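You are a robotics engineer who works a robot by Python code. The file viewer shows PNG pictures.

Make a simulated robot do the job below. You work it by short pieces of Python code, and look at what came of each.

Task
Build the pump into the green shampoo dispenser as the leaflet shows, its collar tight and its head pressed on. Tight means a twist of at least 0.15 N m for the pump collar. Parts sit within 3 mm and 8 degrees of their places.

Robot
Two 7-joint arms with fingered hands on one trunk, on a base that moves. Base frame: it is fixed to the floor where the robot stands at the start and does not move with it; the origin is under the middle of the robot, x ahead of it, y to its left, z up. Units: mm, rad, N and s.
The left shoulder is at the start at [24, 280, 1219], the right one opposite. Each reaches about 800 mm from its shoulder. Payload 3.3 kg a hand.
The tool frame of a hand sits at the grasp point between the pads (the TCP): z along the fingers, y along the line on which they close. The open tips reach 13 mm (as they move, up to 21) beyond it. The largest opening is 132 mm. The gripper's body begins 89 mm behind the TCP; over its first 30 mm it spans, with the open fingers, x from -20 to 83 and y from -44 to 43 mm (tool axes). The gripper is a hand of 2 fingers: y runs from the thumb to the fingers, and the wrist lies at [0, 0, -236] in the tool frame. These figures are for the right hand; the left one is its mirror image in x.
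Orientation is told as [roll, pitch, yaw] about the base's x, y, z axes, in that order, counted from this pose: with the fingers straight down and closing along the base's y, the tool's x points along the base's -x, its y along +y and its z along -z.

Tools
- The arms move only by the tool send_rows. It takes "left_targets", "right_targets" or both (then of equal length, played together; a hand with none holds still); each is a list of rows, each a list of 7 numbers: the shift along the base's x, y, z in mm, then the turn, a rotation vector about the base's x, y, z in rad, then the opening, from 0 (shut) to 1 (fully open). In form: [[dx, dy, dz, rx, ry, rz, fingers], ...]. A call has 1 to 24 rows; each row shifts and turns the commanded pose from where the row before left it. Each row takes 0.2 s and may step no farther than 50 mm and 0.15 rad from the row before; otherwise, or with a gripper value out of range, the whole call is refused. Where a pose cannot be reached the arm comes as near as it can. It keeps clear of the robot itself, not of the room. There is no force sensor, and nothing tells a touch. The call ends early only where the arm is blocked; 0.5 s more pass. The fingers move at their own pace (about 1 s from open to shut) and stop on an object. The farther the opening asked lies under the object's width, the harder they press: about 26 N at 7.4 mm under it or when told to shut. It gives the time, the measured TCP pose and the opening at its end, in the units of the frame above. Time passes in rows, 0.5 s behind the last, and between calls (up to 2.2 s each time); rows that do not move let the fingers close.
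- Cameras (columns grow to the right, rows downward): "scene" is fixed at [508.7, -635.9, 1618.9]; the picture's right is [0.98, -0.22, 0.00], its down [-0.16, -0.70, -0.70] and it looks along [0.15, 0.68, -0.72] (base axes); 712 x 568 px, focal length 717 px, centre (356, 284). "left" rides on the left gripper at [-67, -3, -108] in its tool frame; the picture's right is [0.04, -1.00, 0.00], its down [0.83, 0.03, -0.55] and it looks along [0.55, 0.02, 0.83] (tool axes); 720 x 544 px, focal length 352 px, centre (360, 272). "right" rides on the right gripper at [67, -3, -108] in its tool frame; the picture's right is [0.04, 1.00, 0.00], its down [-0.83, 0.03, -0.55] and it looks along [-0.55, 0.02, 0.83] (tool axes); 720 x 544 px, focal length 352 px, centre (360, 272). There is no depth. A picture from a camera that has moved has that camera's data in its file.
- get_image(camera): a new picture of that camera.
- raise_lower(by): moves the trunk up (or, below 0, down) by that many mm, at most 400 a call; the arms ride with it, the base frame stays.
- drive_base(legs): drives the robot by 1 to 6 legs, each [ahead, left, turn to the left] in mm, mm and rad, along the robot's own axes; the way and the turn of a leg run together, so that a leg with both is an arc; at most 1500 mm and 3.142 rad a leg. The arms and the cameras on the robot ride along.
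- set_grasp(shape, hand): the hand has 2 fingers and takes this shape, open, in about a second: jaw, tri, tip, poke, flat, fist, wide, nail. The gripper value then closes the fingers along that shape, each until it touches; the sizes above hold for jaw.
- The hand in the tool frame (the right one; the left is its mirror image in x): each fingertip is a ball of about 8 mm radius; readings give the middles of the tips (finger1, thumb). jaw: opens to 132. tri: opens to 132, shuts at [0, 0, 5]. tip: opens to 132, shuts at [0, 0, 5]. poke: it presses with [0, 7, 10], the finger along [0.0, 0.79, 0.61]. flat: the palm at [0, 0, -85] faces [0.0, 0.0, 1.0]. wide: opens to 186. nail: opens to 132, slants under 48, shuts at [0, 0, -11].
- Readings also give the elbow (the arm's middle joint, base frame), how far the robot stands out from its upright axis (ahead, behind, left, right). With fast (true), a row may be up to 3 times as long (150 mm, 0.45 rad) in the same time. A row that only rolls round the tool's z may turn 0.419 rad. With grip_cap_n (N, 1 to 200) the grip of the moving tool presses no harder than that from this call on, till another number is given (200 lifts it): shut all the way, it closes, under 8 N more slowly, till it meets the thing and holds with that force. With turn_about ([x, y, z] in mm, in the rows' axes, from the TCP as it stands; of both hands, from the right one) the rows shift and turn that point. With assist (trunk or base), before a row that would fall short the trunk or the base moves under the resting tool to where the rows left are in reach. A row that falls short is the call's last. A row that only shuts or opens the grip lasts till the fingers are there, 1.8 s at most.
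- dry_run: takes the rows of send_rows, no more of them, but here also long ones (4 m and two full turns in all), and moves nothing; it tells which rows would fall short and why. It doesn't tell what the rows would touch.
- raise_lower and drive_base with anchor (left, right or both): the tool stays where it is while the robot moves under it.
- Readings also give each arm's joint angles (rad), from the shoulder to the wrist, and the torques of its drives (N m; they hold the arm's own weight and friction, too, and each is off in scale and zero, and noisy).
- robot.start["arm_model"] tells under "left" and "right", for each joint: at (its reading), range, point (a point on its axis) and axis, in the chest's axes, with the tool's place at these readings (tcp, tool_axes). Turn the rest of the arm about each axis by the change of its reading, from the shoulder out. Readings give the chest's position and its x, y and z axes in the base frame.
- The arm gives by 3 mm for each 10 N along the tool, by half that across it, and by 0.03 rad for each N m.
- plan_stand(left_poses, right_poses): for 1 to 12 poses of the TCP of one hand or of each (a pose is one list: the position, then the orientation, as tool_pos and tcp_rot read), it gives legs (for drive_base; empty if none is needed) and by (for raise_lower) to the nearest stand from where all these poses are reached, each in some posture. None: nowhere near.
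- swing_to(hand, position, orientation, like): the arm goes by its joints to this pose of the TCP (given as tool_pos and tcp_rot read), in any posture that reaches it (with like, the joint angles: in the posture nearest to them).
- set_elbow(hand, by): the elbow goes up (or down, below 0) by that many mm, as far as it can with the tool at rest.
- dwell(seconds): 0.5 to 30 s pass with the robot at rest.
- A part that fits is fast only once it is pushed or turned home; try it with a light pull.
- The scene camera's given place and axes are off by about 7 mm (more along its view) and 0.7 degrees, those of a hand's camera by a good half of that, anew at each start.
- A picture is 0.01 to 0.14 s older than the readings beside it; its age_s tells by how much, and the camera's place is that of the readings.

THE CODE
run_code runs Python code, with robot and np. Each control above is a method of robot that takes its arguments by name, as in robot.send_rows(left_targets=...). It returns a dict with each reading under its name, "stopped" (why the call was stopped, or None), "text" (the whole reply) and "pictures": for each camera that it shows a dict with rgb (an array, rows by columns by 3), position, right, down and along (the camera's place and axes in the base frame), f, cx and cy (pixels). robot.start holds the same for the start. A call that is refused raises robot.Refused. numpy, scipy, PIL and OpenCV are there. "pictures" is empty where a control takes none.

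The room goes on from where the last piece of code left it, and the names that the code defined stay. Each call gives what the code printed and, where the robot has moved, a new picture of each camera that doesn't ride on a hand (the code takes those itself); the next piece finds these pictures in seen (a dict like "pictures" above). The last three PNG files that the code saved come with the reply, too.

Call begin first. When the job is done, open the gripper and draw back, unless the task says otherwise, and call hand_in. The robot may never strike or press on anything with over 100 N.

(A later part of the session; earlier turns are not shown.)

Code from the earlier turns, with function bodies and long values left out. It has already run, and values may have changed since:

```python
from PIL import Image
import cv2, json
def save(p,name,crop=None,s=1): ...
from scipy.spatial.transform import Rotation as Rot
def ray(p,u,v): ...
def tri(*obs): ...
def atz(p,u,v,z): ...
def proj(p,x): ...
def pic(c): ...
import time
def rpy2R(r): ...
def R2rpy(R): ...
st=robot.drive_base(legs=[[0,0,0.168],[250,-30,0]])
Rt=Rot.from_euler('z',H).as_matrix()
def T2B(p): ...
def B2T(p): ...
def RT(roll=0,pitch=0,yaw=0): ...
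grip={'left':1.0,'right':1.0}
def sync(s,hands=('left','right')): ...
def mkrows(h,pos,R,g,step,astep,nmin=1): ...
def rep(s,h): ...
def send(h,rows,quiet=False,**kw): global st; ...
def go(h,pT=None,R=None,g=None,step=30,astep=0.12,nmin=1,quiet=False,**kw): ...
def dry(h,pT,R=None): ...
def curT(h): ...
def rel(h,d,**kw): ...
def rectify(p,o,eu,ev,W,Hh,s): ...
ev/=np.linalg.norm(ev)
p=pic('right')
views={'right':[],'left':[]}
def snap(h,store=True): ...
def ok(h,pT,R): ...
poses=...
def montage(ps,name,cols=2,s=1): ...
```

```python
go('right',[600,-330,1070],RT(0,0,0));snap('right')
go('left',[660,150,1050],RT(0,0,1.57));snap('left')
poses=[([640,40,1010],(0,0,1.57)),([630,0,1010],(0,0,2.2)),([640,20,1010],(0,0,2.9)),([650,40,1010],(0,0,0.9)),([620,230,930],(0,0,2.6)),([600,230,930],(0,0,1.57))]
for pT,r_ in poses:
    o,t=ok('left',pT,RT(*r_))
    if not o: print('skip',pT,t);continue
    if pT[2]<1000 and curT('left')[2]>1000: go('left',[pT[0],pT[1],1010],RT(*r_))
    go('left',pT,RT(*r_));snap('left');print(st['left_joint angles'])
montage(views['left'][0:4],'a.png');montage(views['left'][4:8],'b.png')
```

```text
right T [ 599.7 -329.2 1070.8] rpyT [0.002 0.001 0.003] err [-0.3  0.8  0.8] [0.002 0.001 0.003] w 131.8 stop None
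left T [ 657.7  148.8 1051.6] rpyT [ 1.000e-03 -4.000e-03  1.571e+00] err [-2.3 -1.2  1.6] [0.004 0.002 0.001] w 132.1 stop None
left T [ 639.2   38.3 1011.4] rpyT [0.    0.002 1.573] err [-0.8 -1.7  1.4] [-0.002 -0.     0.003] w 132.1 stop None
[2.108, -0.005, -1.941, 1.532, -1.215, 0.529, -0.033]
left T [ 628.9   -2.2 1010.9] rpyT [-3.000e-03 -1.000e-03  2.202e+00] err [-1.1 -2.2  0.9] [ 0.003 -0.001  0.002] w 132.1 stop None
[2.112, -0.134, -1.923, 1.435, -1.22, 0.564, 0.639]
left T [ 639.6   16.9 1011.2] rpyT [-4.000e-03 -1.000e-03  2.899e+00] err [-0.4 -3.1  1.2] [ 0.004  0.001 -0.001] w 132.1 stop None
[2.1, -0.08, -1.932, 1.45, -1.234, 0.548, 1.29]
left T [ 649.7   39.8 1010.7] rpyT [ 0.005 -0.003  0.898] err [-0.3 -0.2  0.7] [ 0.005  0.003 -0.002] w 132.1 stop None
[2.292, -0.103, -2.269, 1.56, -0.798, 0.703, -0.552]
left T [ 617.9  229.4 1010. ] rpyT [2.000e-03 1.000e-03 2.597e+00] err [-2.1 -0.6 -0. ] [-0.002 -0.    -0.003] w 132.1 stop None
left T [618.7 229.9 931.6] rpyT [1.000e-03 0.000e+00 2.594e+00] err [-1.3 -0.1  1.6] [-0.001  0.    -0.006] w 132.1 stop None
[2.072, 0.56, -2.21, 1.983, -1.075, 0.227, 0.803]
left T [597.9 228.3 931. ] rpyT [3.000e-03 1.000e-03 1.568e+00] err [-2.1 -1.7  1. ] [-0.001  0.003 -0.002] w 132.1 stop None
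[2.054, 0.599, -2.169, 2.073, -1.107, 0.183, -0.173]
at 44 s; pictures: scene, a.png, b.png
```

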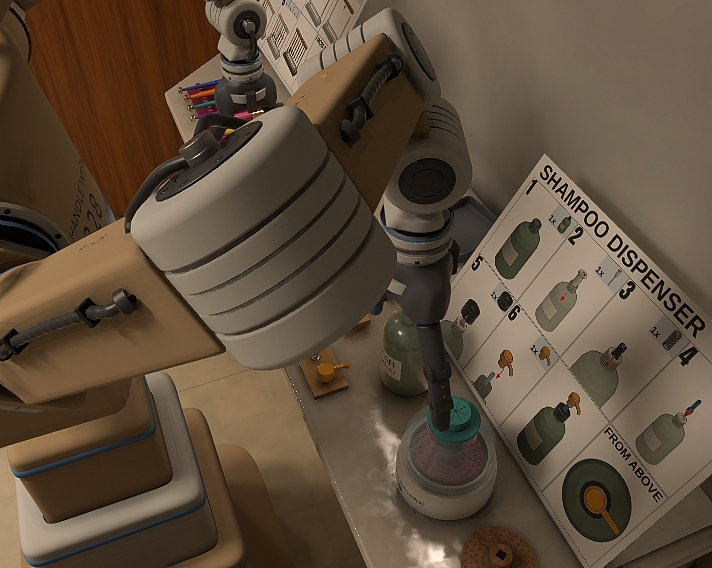

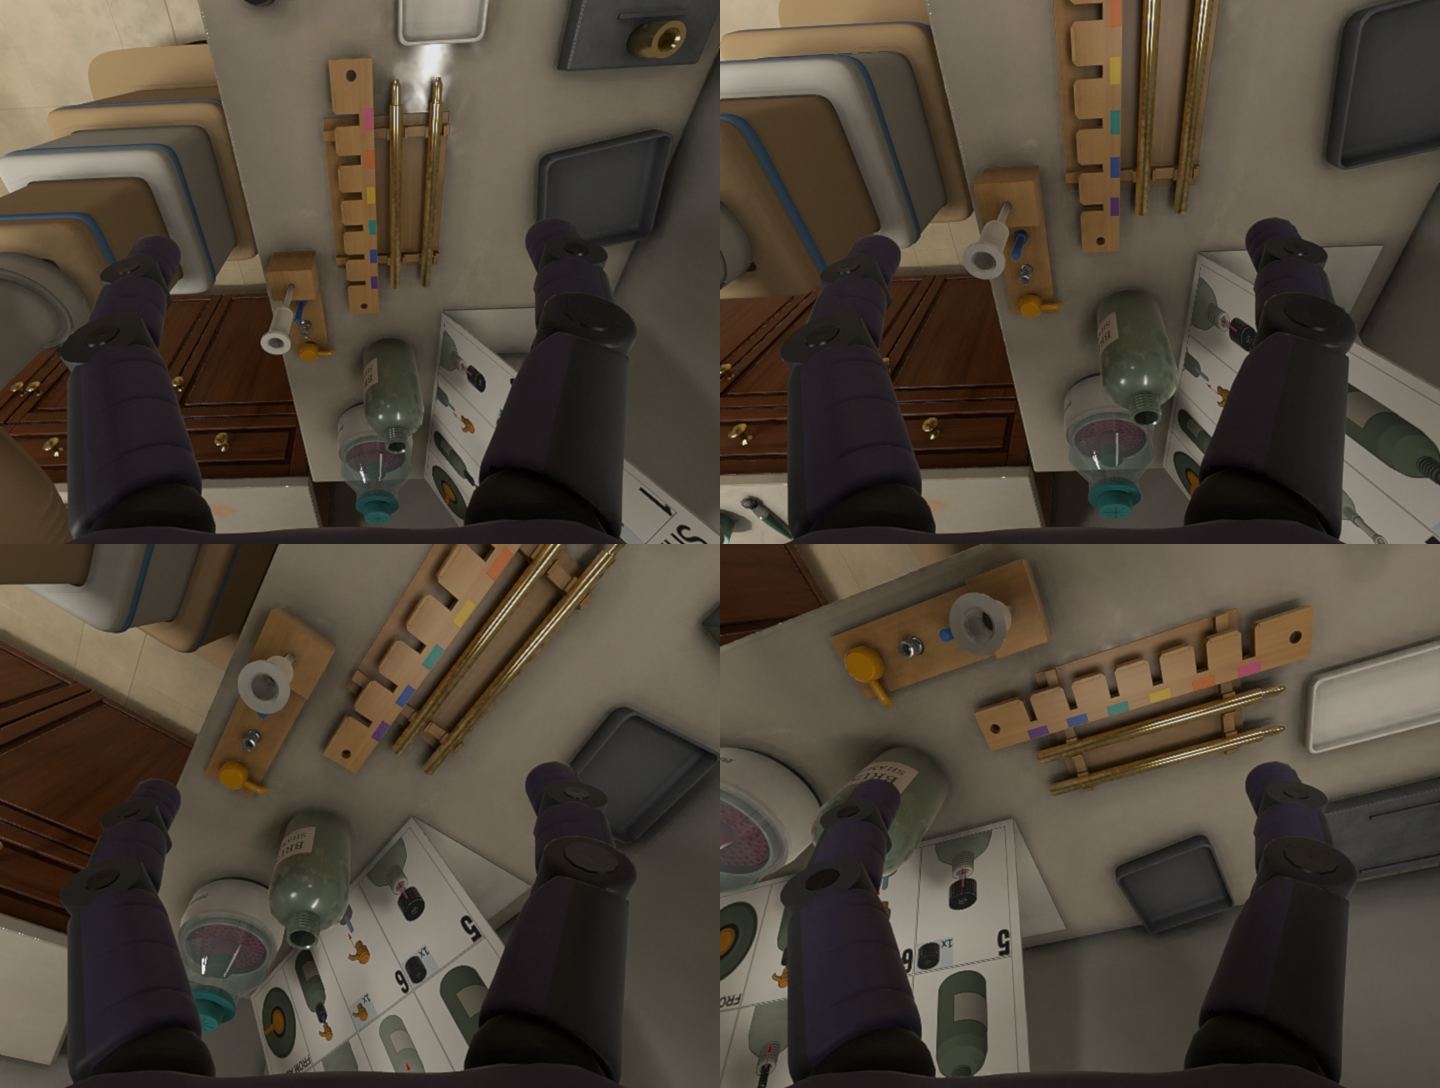

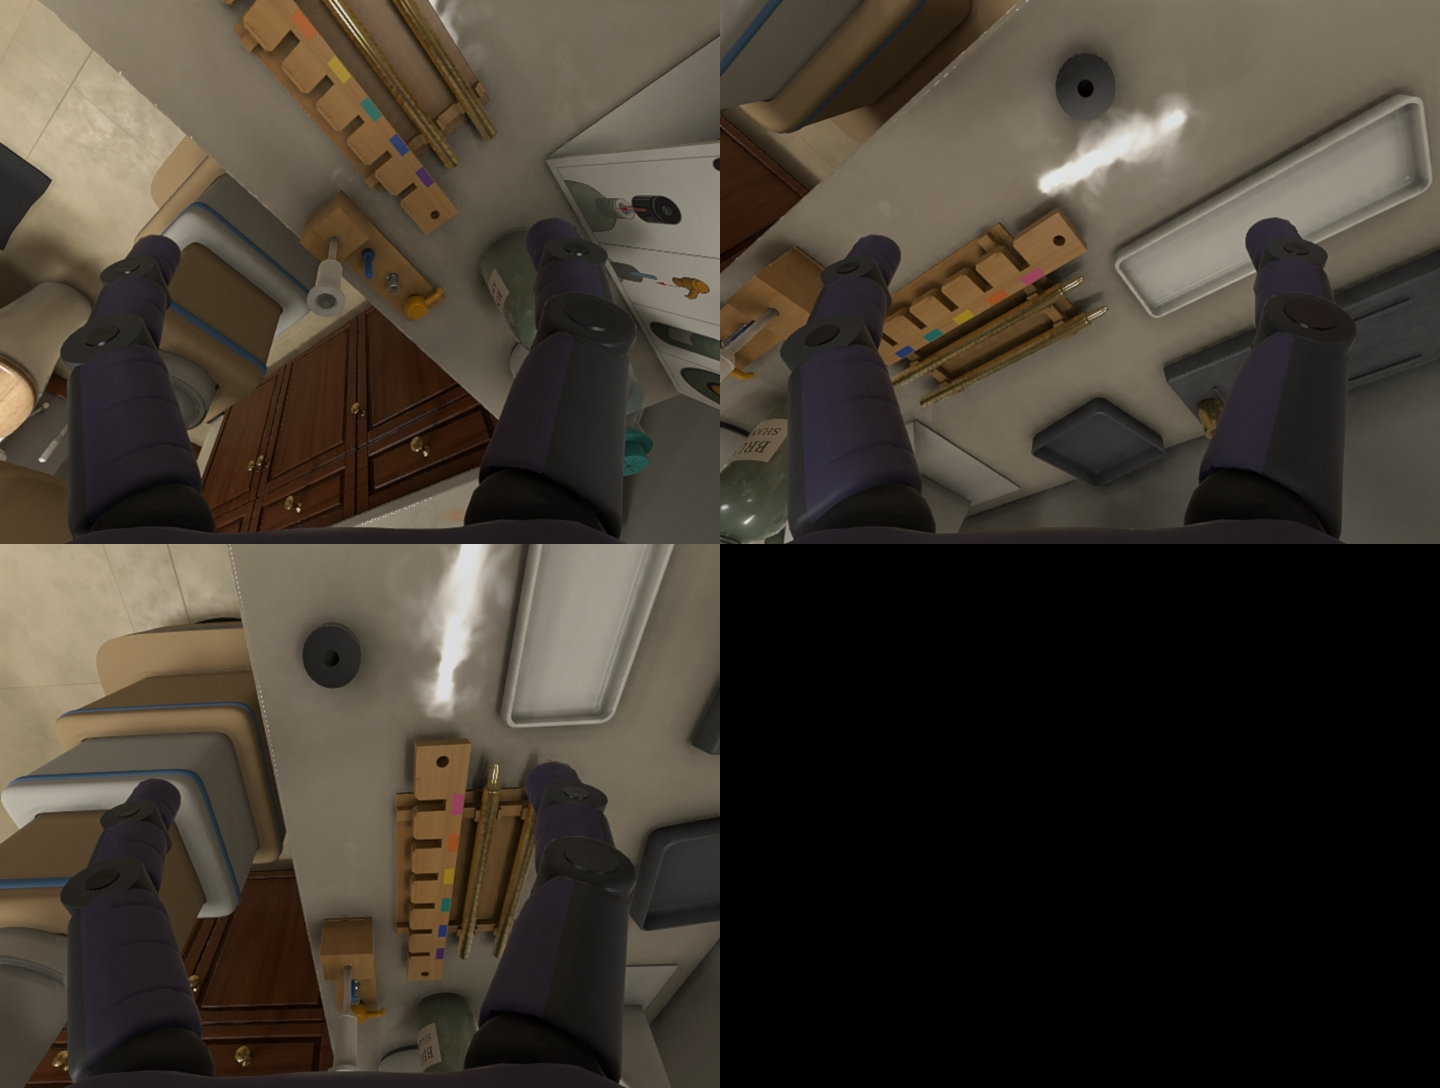

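```python
def Rside(a,yaw=np.pi/2): # left hand: camera under/behind, looking horizontally; yaw pi/2 looks along -y'
    return Rt@Rot.from_euler('z',yaw-np.pi/2).as_matrix()@Rot.from_euler('x',a).as_matrix()@rpy2R([0,0,np.pi/2])
print(ok('left',[600,110,920],Rside(-0.8)))
go('left',[600,110,920],Rside(-0.8));p=snap('left');print(st['left_joint angles'],st['left_elbow'])
save(p,'a.png',s=1.5)
```

```text
(True, 'every row is in reach\nleft fingertips at the last pose, as now bent (base frame): [[499.0, 194.0, 917.0], [646.0, 220.0, 917.0]]')
left T [598.4 108.6 920.4] rpyT [1.000e-03 7.990e-01 1.567e+00] err [-1.6 -1.4  0.4] [ 0.001  0.001 -0.005] w 132.1 stop None
[1.649, 0.93, -2.03, 1.998, -0.487, 0.274, -0.49] [384.2, 544.0, 1218.8]
at 46 s; pictures: scene, a.png
```

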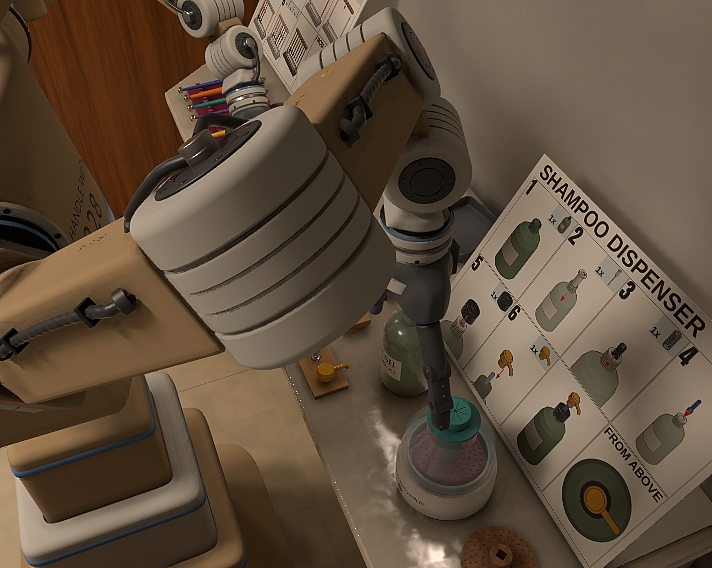

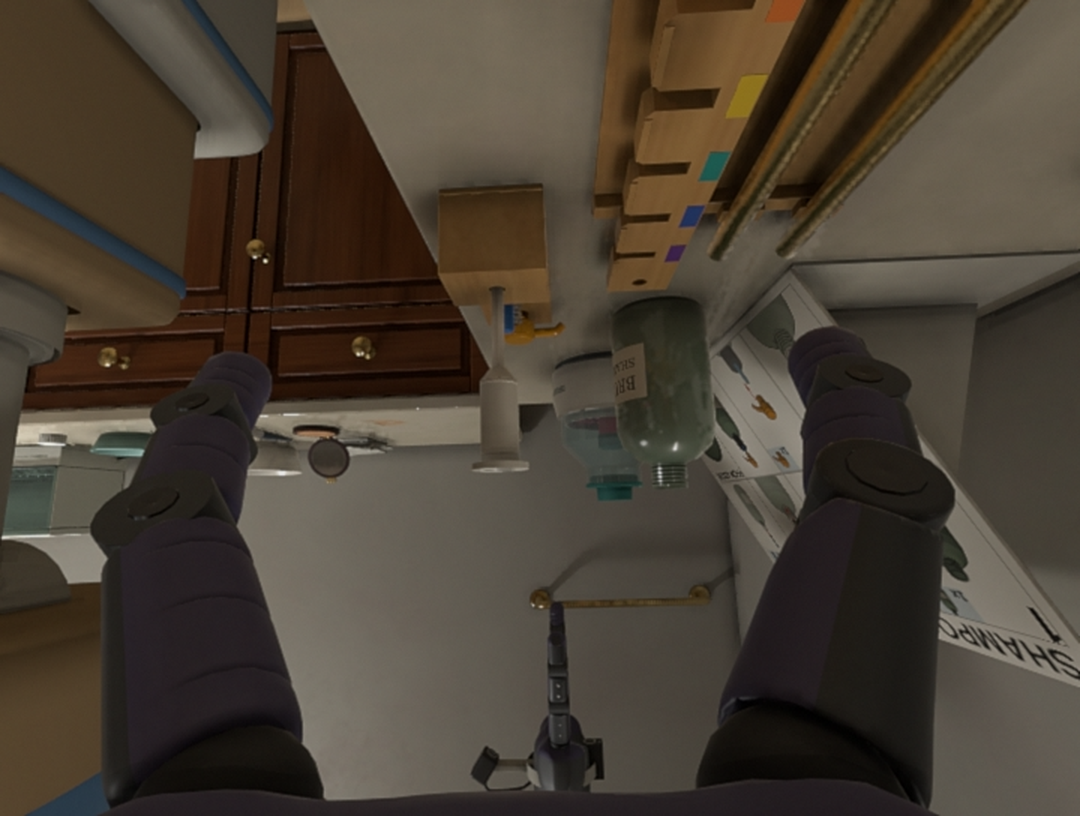

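```python
o,t=ok('left',[520,60,900],Rside(-0.7,2.1));print(t)
if o:
    go('left',[520,60,900],Rside(-0.7,2.1));p=snap('left');print(st['left_joint angles'],st['left_elbow'])
    save(p,'a.png',s=1.5)
import pickle
pickle.dump(views,open('views.pkl','wb'))
p=views['right'][1]
print((p['tR'].T@(p['position']-p['tp'])),p['tR'].T@p['along'],p['tR'].T@p['right'])
p=views['right'][4]
print((p['tR'].T@(p['position']-p['tp'])),p['tR'].T@p['along'],p['tR'].T@p['right'])
p=views['left'][4]
print((p['tR'].T@(p['position']-p['tp'])),p['tR'].T@p['along'],p['tR'].T@p['right'])
import os;print(os.cpu_count())
```

```text
left hand would fall short: row 1 (row 1: joint 4 at its end (1 is at the shoulder); short by 8.0 mm and 0.035 rad; the last pose is in reach with the trunk moved by 50.0 mm; with assist the robot looks for a place from which the rows are in reach)
left fingertips at the last pose, as now bent (base frame): [[447.0, 97.0, 897.0], [560.0, 193.0, 897.0]]
[  67.3205466    -2.39183315 -108.24903297] [-0.5539167   0.0214345   0.83229009] [3.88468464e-02 9.99310069e-01 1.34670773e-04]
[  67.24045261   -1.88357911 -108.43469768] [-0.55271215  0.02506216  0.83290709] [ 0.04271795  0.99907384 -0.00168544]
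[ -66.51821115   -2.23033298 -108.71344535] [0.55150079 0.02302065 0.83387478] [ 4.07348412e-02 -9.99126592e-01  6.82217592e-04]
2
at 46 s; pictures: scene
```

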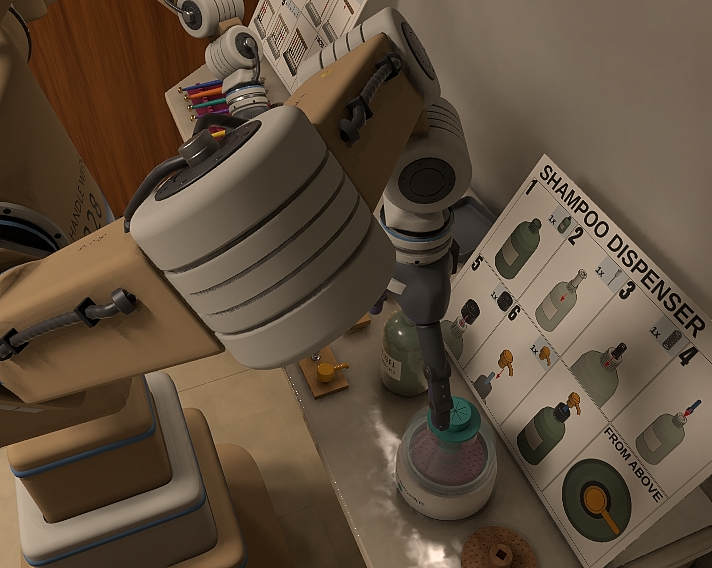

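```python
sift=cv2.SIFT_create(nfeatures=3000,contrastThreshold=0.015)
def handmask(h):
    m=np.ones((544,720),np.uint8)*255
    cv2.fillPoly(m,[np.array([[125,228],[192,228],[195,400],[232,544],[55,544],[52,340]])],0)
    if h=='right': cv2.fillPoly(m,[np.array([[522,240],[590,240],[662,360],[655,544],[495,544]])],0)
    else: cv2.fillPoly(m,[np.array([[515,210],[585,210],[645,320],[635,544],[452,544],[470,460],[522,330]])],0)
    m[515:]=0
    return m
def feats(p,h):
    if 'kp' not in p:
        g=cv2.cvtColor(np.asarray(p['rgb']).astype(np.uint8),cv2.COLOR_RGB2GRAY)
        g=cv2.createCLAHE(2.0,(4,4)).apply(g)
        k,d=sift.detectAndCompute(g,handmask(h))
        d=np.sqrt(d/(d.sum(1,keepdims=True)+1e-9))
        p['kp']=np.array([x.pt for x in k])+0.5-0.25;p['des']=d.astype(np.float32)
    p['hand']=h
def camR(p):
    M=np.array([p['right'],p['down'],p['along']]).T
    U,_,Vt=np.linalg.svd(M);return U@Vt
def rays(p,uv):
    d=np.c_[(uv[:,0]-p['cx'])/p['f'],(uv[:,1]-p['cy'])/p['f'],np.ones(len(uv))]@camR(p).T
    return d/np.linalg.norm(d,axis=1,keepdims=True)
def match(a,b,tol=7):
    bf=cv2.BFMatcher();ms=bf.knnMatch(a['des'],b['des'],k=2)
    ij=np.array([(m.queryIdx,m.trainIdx) for m,n in ms if m.distance<0.75*n.distance]).reshape(-1,2)
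    if len(ij)==0: return ij
    d1=rays(a,a['kp'][ij[:,0]]);d2=rays(b,b['kp'][ij[:,1]]);t=b['position']-a['position']
    n=np.cross(d1,d2);nn=np.linalg.norm(n,axis=1)
    dist=np.abs(n@t)/nn
    s1=np.einsum('ij,ij->i',np.cross(t,d2),n)/nn**2;s2=np.einsum('ij,ij->i',np.cross(t,d1),n)/nn**2
    X=a['position']+d1*s1[:,None]
    okk=(dist<tol)&(s1>80)&(s2>80)&(s1<600)&(s2<600)&(X[:,2]>770)
    return ij[okk]
allv=[]
for h in views:
    for p in views[h]: feats(p,h);allv.append(p)
def tracks(allv):
    par={}
    def f(x):
        while par.setdefault(x,x)!=x: x=par[x]
        return x
    for i in range(len(allv)):
        for j in range(i+1,len(allv)):
            for a,b in match(allv[i],allv[j]): par[f((i,int(a)))]=f((j,int(b)))
    T={}
    for x in list(par): T.setdefault(f(x),[]).append(x)
    return [t for t in T.values() if len({v for v,_ in t})==len(t) and len(t)>=2]
t0=time.time();TR=tracks(allv);print(len(TR),sum(len(t)>=3 for t in TR),time.time()-t0)
print(np.bincount([v for t in TR for v,_ in t]))
```

```text
1139 384 8.781163215637207
[145 180 226 249 272 198 195 275 185 131 118 160 212 192 121  76  74  38]
at 46 s; pictures: none, as the robot has not moved
```

```python
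from scipy.optimize import least_squares
from scipy.sparse import lil_matrix
def BA(allv,TR,sp=0.4,sr=0.0015,minlen=2,x0=None,thr=2.0,verbose=True):
    nv=len(allv);hidx=np.array([0 if p['hand']=='right' else 1 for p in allv])
    C=np.array([p['position'] for p in allv]);Rs=np.array([camR(p) for p in allv])
    TR=[t for t in TR if len(t)>=minlen]
    vi=np.array([v for t in TR for v,_ in t]);ti=np.array([k for k,t in enumerate(TR) for _ in t]);uv=np.array([allv[v]['kp'][j] for t in TR for v,j in t])
    nd=np.c_[(uv-[360,272])/352,np.ones(len(uv))]
    def poses(x):
        m=x[:12].reshape(2,6);e=x[12:].reshape(nv,6)
        Cc=C+np.einsum('nij,nj->ni',Rs,m[hidx,:3])+e[:,:3]
        Rr=Rot.from_rotvec(e[:,3:]*1e-3).as_matrix()@Rs@Rot.from_rotvec(m[hidx,3:]*1e-3).as_matrix()
        return Cc,Rr
    def resid(x,w):
        Cc,Rr=poses(x)
        d=np.einsum('nij,nj->ni',Rr[vi],nd);d/=np.linalg.norm(d,axis=1,keepdims=True)
        M=(np.eye(3)-d[:,:,None]*d[:,None,:])*(w[:,None,None]**2+1e-8)
        A=np.zeros((len(TR),3,3));b=np.zeros((len(TR),3));np.add.at(A,ti,M);np.add.at(b,ti,np.einsum('nij,nj->ni',M,Cc[vi]))
        X=np.linalg.solve(A+1e-12*np.eye(3),b[...,None])[...,0]
        q=np.einsum('nji,nj->ni',Rr[vi],X[ti]-Cc[vi])
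        return (q[:,:2]/q[:,2:]-nd[:,:2])*352,X
    x=np.zeros(12+6*nv) if x0 is None else x0;w=np.ones(len(vi))
    pri=np.r_[np.tile([1/4,1/4,1/4,1/7,1/7,1/7],2),np.tile([1/sp]*3+[1e-3/sr]*3,nv)]
    for it,c in enumerate([4,2,1,0.7,0.5,0.5]):
        r_,X=resid(x,w);e=np.linalg.norm(r_,axis=1)
        et=np.zeros(len(TR));np.maximum.at(et,ti,e)
        w=1/(1+(et[ti]/(2*c))**2)
        s=least_squares(lambda x:np.r_[(resid(x,w)[0]*w[:,None]).ravel()/0.4,x*pri],x,max_nfev=4)
        x=s.x
    r_,X=resid(x,w);e=np.linalg.norm(r_,axis=1)
    cov=np.linalg.inv(s.jac.T@s.jac)
    if verbose:
        print('median err',np.median(e),'inl',(e<1).mean());print('mount',x[:12].reshape(2,6).round(2));print('sd',np.sqrt(np.diag(cov))[:12].reshape(2,6).round(2));print(x[12:].reshape(nv,6).round(1))
    return x,X,poses(x)
t0=time.time();xba,Xba,PS=BA(allv,TR);print(time.time()-t0)
```

```text
median err 0.33329318138896824 inl 0.7830653101411225
mount [[-0.13 -3.77  1.08  3.39 -0.97 -2.86]
 [ 3.44  0.74 -2.48 -2.13  0.94  2.1 ]]
sd [[0.25 0.44 0.6  0.85 0.94 1.08]
 [0.32 0.53 0.61 1.07 1.06 1.14]]
[[-0.1  0.   0.  -0.   0.3  0.5]
 [-0.7 -0.2  0.6  0.1  0.5  1.2]
 [-0.2 -0.7 -0.4  0.2 -1.   0.6]
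 [ 0.5  0.6  1.2  0.9  0.1 -0.1]
 [ 0.2 -0.4  0.1 -2.3 -1.7 -0.1]
 [ 0.2 -0.3  0.  -0.2 -1.3 -0.9]
 [ 0.8  0.5 -0.3  0.5 -1.  -0.4]
 [ 0.6  0.6 -0.3  0.5  0.8 -0.5]
 [ 0.2 -0.2 -0.7  0.3 -3.1  0.6]
 [-0.3  0.1 -0.3 -0.2  1.3 -1.2]
 [-0.   0.1 -0.   1.1  0.8 -0.2]
 [-0.   0.1 -0.2  0.3  0.5 -0.3]
 [ 0.4 -0.3 -0.1  0.2 -0.5  0.1]
 [-0.3  0.8  0.6  2.  -0.2  0.6]
 [-0.3 -0.4  0.1 -2.2  0.2 -0.5]
 [-0.3 -0.  -0.4  1.6  1.6 -0.6]
 [-0.5  0.1  0.4 -3.2  0.1 -0.5]
 [-0.1 -0.3 -0.2  1.3  3.  -0.9]]
10.916872262954712
at 46 s; pictures: none, as the robot has not moved
```

```python
MOUNT={'right':xba[:6].copy(),'left':xba[6:12].copy()}
def setpose(p,C,R):
    q=dict(p);q['position']=C;q['right'],q['down'],q['along']=R[:,0],R[:,1],R[:,2];return q
def cal(p,h):
    R=camR(p);m=MOUNT[h]
    return setpose(p,p['position']+R@m[:3],R@Rot.from_rotvec(m[3:]*1e-3).as_matrix())
V=[setpose(p,PS[0][i],PS[1][i]) for i,p in enumerate(allv)]
def projf(p,X):
    q=np.atleast_2d(X)-p['position'];z=q@p['along']
    return np.c_[p['cx']+p['f']*(q@p['right'])/z,p['cy']+p['f']*(q@p['down'])/z],z
from PIL import ImageDraw
def circ(c,r,n=48,axis=None):
    a=np.linspace(0,2*np.pi,n+1);return np.array(c,float)+r*np.c_[np.cos(a),np.sin(a),0*a]
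def look(p,cT,half=30,size=480,curves=(),up=True,gain=1.0,grid=0):
    """virtual camera aimed at cT (table frame), upright; half = mm half-width at the target"""
    c=T2B(cT);a=c-p['position'];D=np.linalg.norm(a);a/=D
    r_=np.cross(a,[0,0,1.]);r_/=np.linalg.norm(r_);d=np.cross(a,r_)
    f=size/2/half*D
    q={'position':p['position'],'right':r_,'down':d,'along':a,'f':f,'cx':size/2,'cy':size/2}
    uu,vv=np.meshgrid(np.arange(size)+.5,np.arange(size)+.5)
    dirs=a+((uu-size/2)/f)[...,None]*r_+((vv-size/2)/f)[...,None]*d
    z=dirs@p['along']
    mx=(p['cx']+p['f']*(dirs@p['right'])/z-.5).astype(np.float32);my=(p['cy']+p['f']*(dirs@p['down'])/z-.5).astype(np.float32)
    im=cv2.remap(np.asarray(p['rgb']).astype(np.uint8),mx,my,cv2.INTER_CUBIC)
    if gain!=1: im=(255*(im/255.)**(1/gain)).astype(np.uint8)
    q['rgb']=im.copy()
    for k,cv in enumerate(curves):
        pts,_=projf(q,np.atleast_2d(cv)@Rt.T)
        for x,y in pts: cv2.circle(im,(int((x-.5)*16),int((y-.5)*16)),16,[(255,0,0),(0,255,0),(0,255,255),(255,0,255),(255,255,0)][k%5],-1,cv2.LINE_AA,4)
    q['im']=im
    return q
def sheet(qs,name,cols=3):
    ims=[q['im'] for q in qs]
    while len(ims)%cols: ims.append(ims[0]*0)
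    Image.fromarray(np.vstack([np.hstack(ims[i:i+cols]) for i in range(0,len(ims),cols)])).save(name)
def triT(*o):
    x,e=tri(*o);return B2T(x),e
Q=[look(V[i],[694,-171,938],25,400) for i in (1,2,4,7,8,12)];sheet(Q,'a.png')
Q2=[look(V[i],[586,-2,920],25,400) for i in (3,4,5,6,12,17)];sheet(Q2,'b.png')
Q3=[look(V[i],[586,-95,815],60,480) for i in (3,4,6,8,11,14)];sheet(Q3,'c.png')
```

```text
at 46 s; pictures: a.png, b.png, c.png
```

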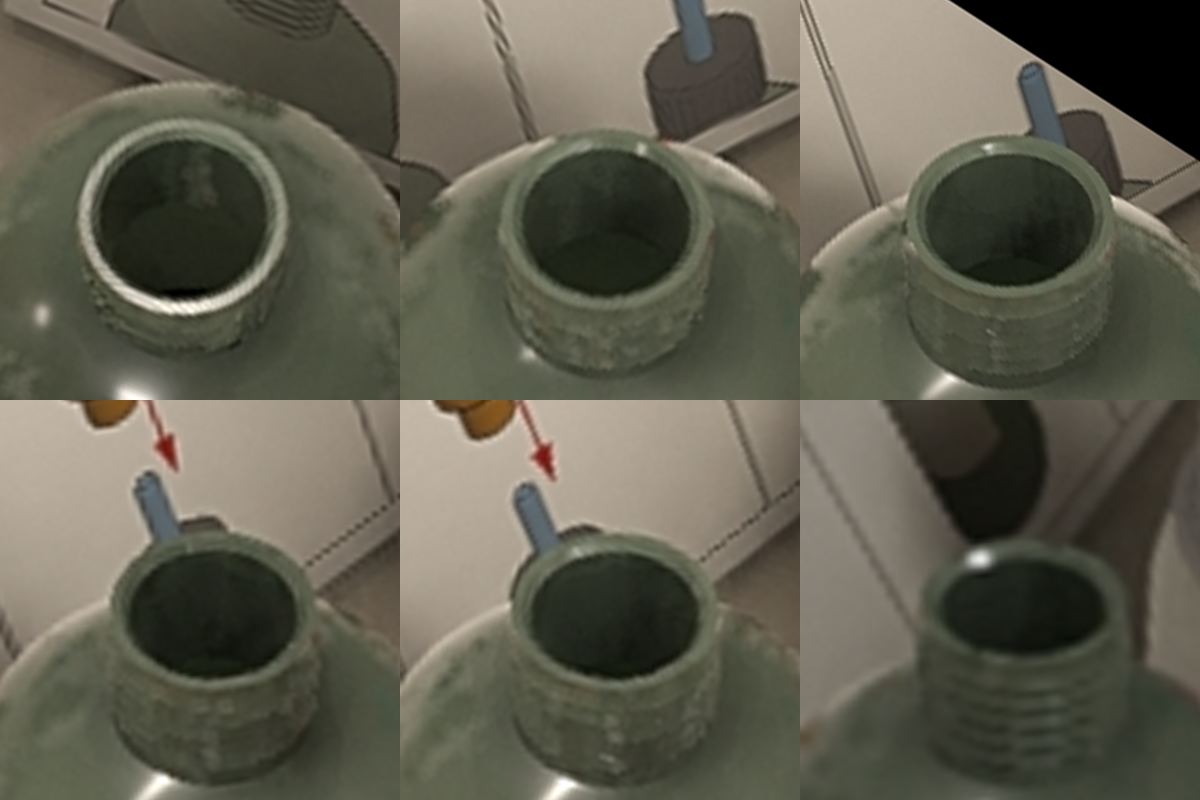

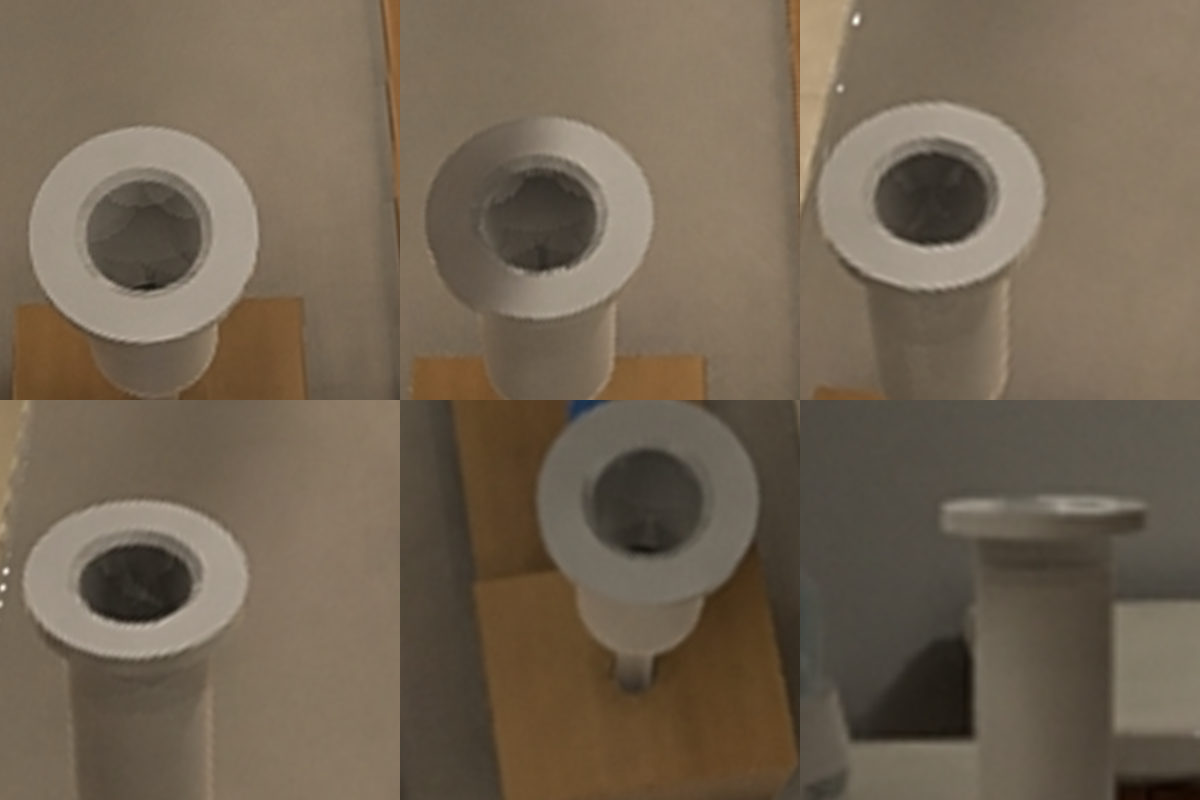

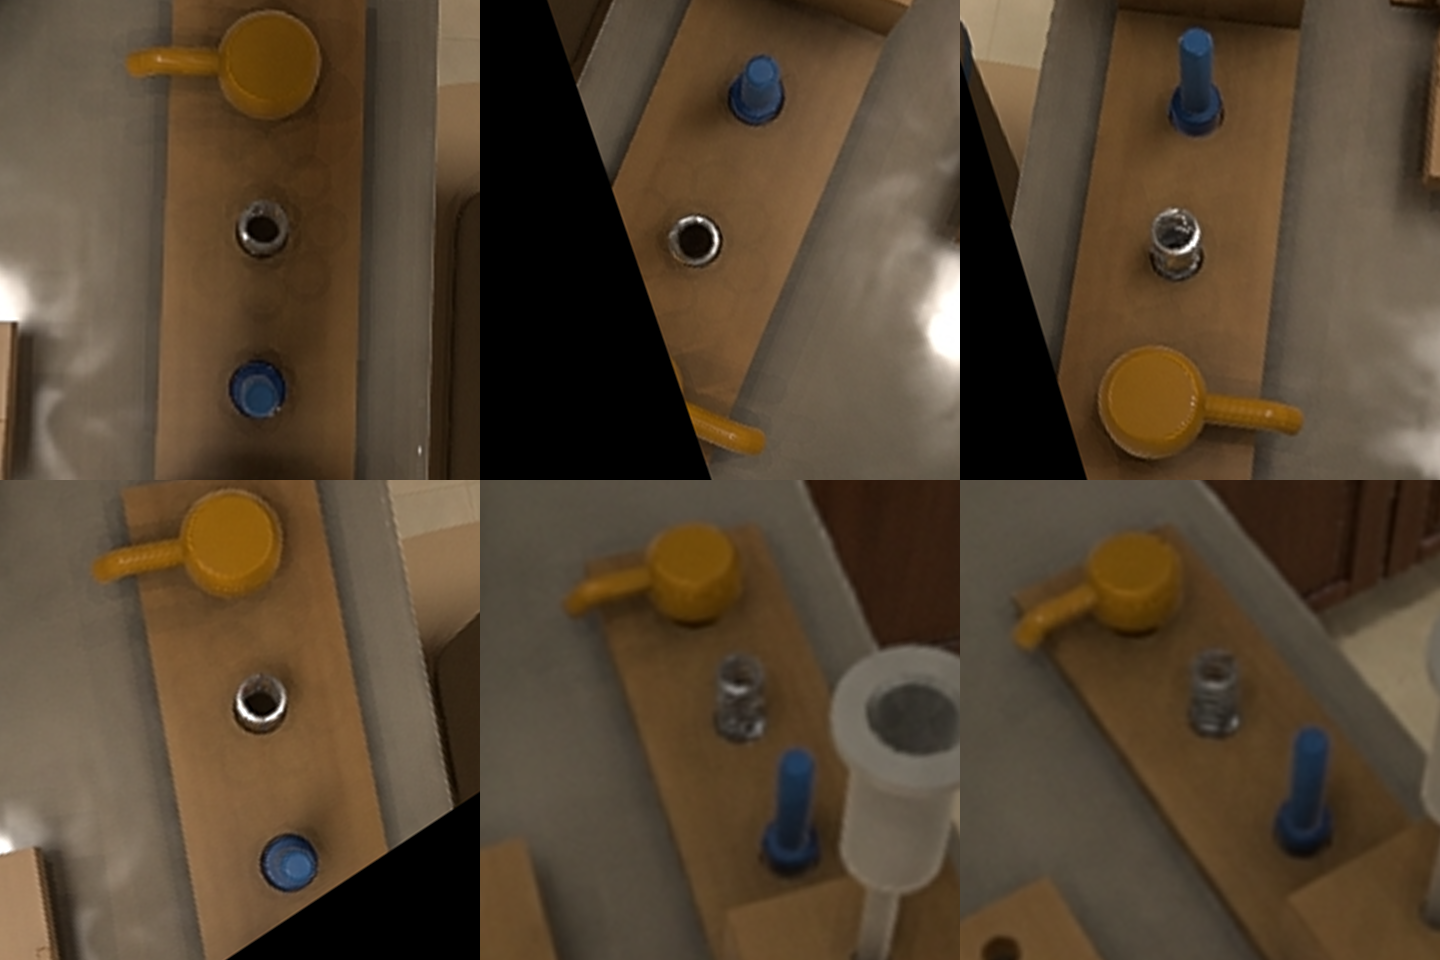

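```python
def T_(Qs,pts): return triT(*[(Qs[i],*uv) for i,uv in pts.items()])
neck,e=T_(Q,{0:(184,216),1:(207,219),2:(209,216),3:(213,212),4:(214,211),5:(223,205)});print('neck',neck,e)
pump,e=T_(Q2,{0:(144,234),1:(140,217),2:(132,196),3:(136,179),4:(248,100),5:(244,103)});print('pump',pump,e)
head,e=T_(Q3,{0:(270,61),2:(191,397),3:(232,59),4:(214,76),5:(172,85)});print('head',head,e)
spring,e=T_(Q3,{0:(263,226),1:(215,239),2:(216,230),3:(261,218),4:(260,195),5:(255,188)});print('spring',spring,e)
sb,e=T_(Q3,{0:(262,232),1:(215,242),2:(216,256),3:(260,226),4:(261,242),5:(255,238)});print('spring hole',sb,e)
piston,e=T_(Q3,{0:(260,396),1:(283,70),2:(236,43),3:(297,385),4:(316,283),5:(350,262)});print('piston',piston,e)
pb,e=T_(Q3,{0:(257,389),1:(276,98),2:(236,112),3:(289,382),4:(311,372),5:(343,352)});print('piston hole',pb,e)
XT=Xba@Rt
sheet([look(V[i],neck,25,400,[circ(neck,10.5),circ(neck,13),circ(neck-[0,0,16],13)]) for i in (1,2,4,7,8,12)],'a.png')
sheet([look(V[i],pump,25,400,[circ(pump,7),circ(pump,13)]) for i in (3,4,5,6,12,17)],'b.png')
zz=np.c_[np.full(16,pump[0]),np.full(16,pump[1]),np.arange(780,940,10)]
qq=look(V[17],[pump[0],pump[1],860],85,1000,[zz],gain=1.4);qb=look(V[17],[neck[0],neck[1],860],85,1000,[np.c_[np.full(17,neck[0]),np.full(17,neck[1]),np.arange(780,950,10)]],gain=1.4);sheet([qq,qb],'c.png',2)
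```

```text
neck [ 690.9 -170.3  938.8] [0.1, 0.1, 0.2, 0.1, 0.2, 0.3]
pump [579.2 -10.4 931.5] [0.2, 0.1, 0.1, 0.2, 0.3, 0.4]
head [ 580.6 -137.6  828.2] [0.1, 0.1, 0.2, 0.2, 0.2]
spring [580.5 -97.6 829.3] [0.2, 0.3, 0.2, 0.4, 0.5, 0.4]
spring hole [580.1 -97.9 807.8] [0.4, 0.2, 0.1, 0.5, 0.6, 0.3]
piston [579.8 -57.7 848.1] [0.6, 0.7, 0.1, 0.3, 0.2, 0.3]
piston hole [579.6 -57.9 808.2] [0.3, 0.2, 0.2, 0.2, 0.5, 0.4]
at 46 s; pictures: a.png, b.png, c.png
```

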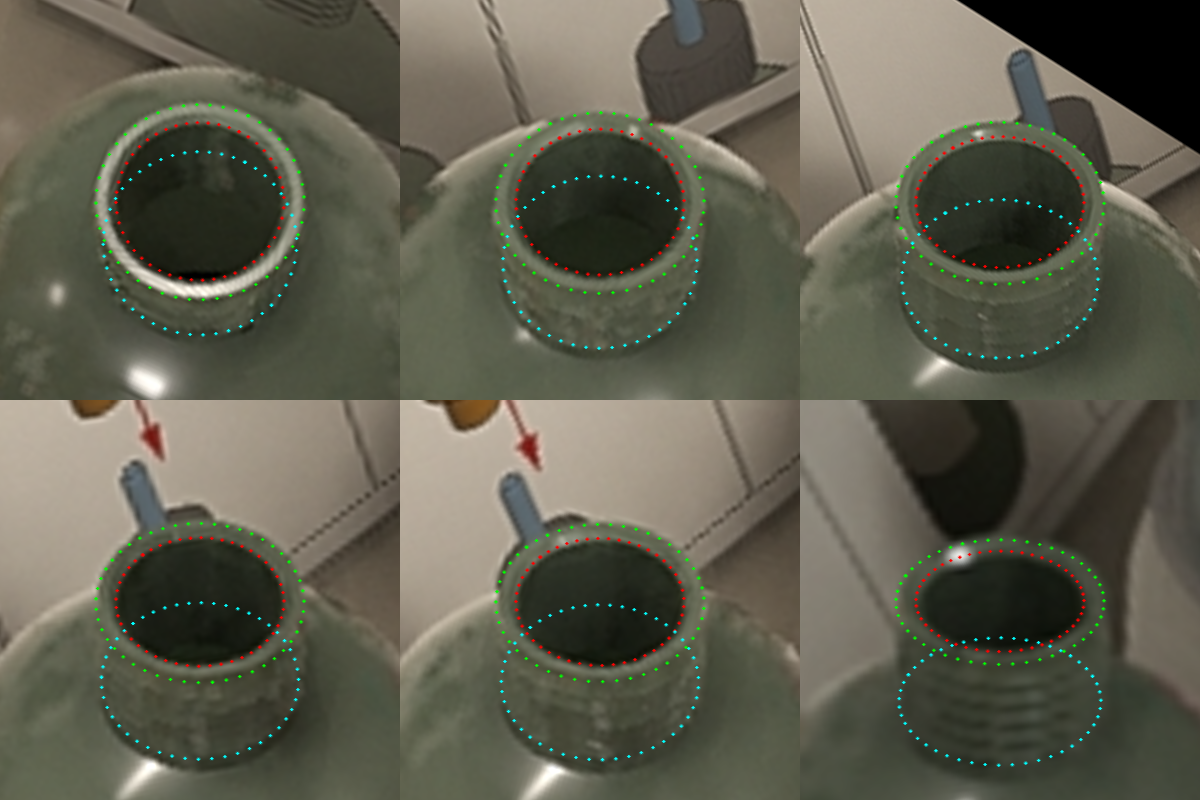

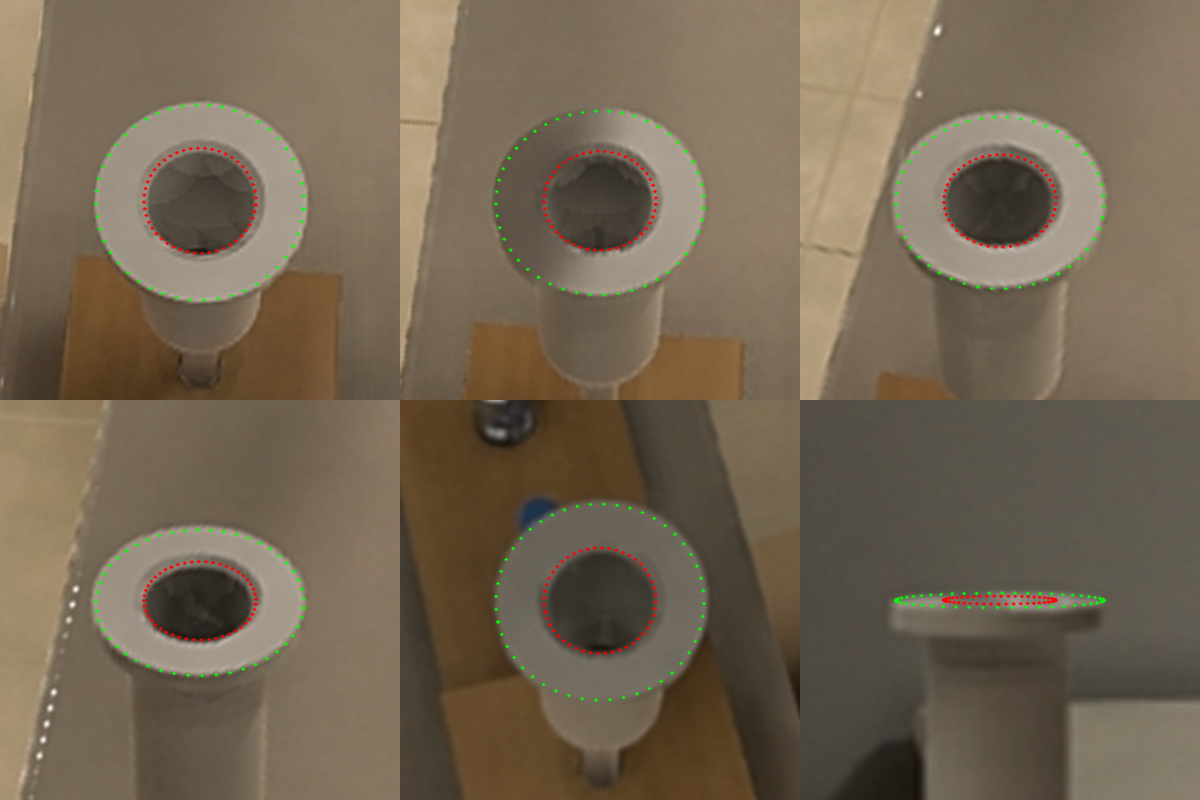

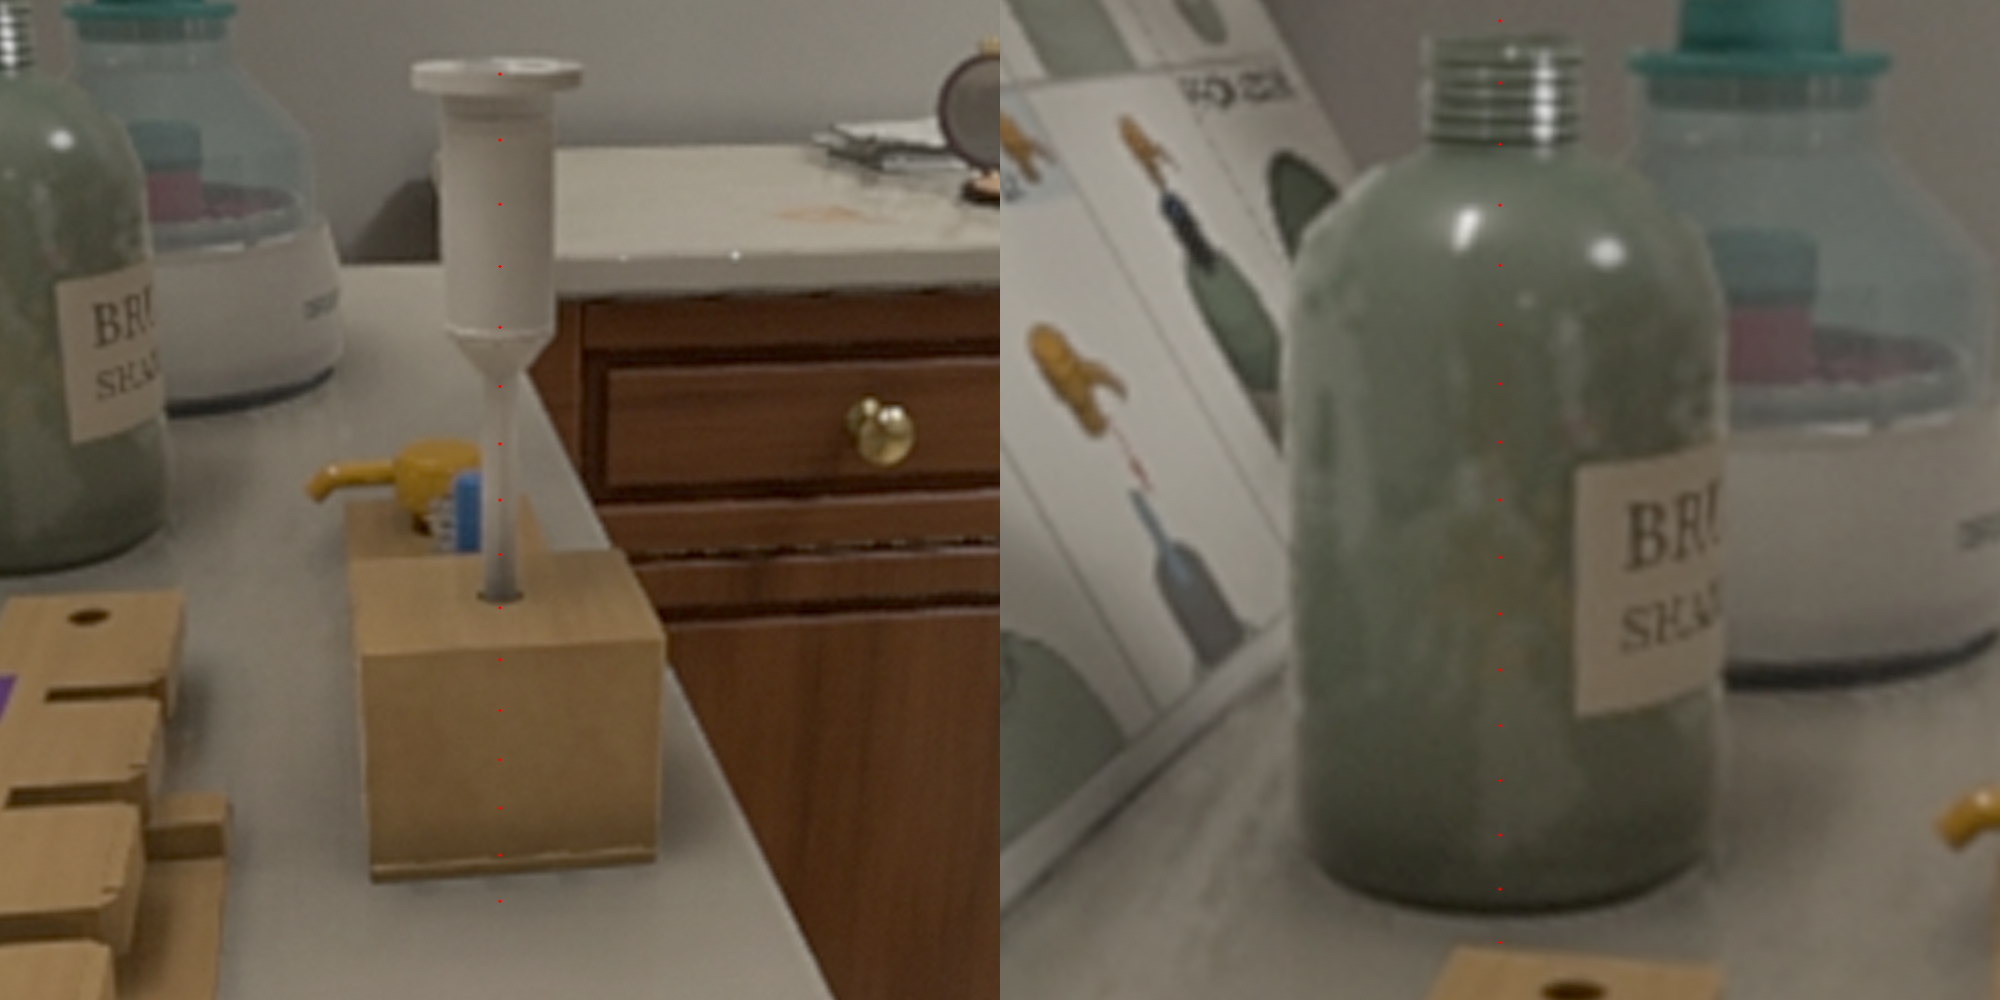

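```python
go('left',[660,110,1010],Rside(-0.95))
go('right',[660,-20,1020],RT(0,0,np.pi/2))
qs=[]
for w in (45,27,12,0):
    go('right',g=w/132,nmin=1);print(st['right_fingertips'])
    p=cal(snap('left',False),'left')
    tips=[B2T(np.array(st['right_tool_pos'])+rpy2R(st['right_tcp_rot'])@np.array(t)) for t in st['right_fingertips']]
    qs.append(look(p,curT('right')+[0,0,20],55,600,[tips,[B2T(st['right_tool_pos'])]],gain=1.8))
sheet(qs,'a.png',2);save(snap('right',False),'b.png')
```

```text
left T [ 659.3  107.5 1009.9] rpyT [0.004 0.951 1.575] err [-0.7 -2.5 -0.1] [-0.001  0.002  0.001] w 132.1 stop None
right T [ 653.2  -54.7 1025.1] rpyT [-0.003  0.     1.4  ] err [ -6.8 -34.7   5.1] [ 0.    -0.003 -0.171] w 131.8 stop None
right T [ 653.3  -54.6 1025. ] rpyT [-0.003  0.     1.4  ] err [ -6.7 -34.6   5. ] [ 0.    -0.003 -0.171] w 45.4 stop None
[[0.1, 29.1, 4.5], [-0.2, -31.8, 4.5]]
right T [ 653.3  -54.6 1025. ] rpyT [-0.003  0.     1.4  ] err [ -6.7 -34.6   5. ] [ 0.    -0.003 -0.171] w 25.2 stop None
[[0.2, 18.4, 3.7], [0.5, -20.2, 3.9]]
right T [ 653.3  -54.7 1025. ] rpyT [-0.003  0.     1.4  ] err [ -6.7 -34.7   5. ] [ 0.    -0.003 -0.171] w 13.4 stop None
[[-0.1, 12.7, 5.1], [-0.5, -14.9, 3.1]]
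right T [ 653.3  -54.7 1025. ] rpyT [-0.003  0.     1.4  ] err [ -6.7 -34.7   5. ] [ 0.    -0.003 -0.171] w 0.1 stop None
[[-0.2, 5.6, 4.7], [0.4, -5.2, 3.5]]
at 57 s; pictures: scene, a.png, b.png
```

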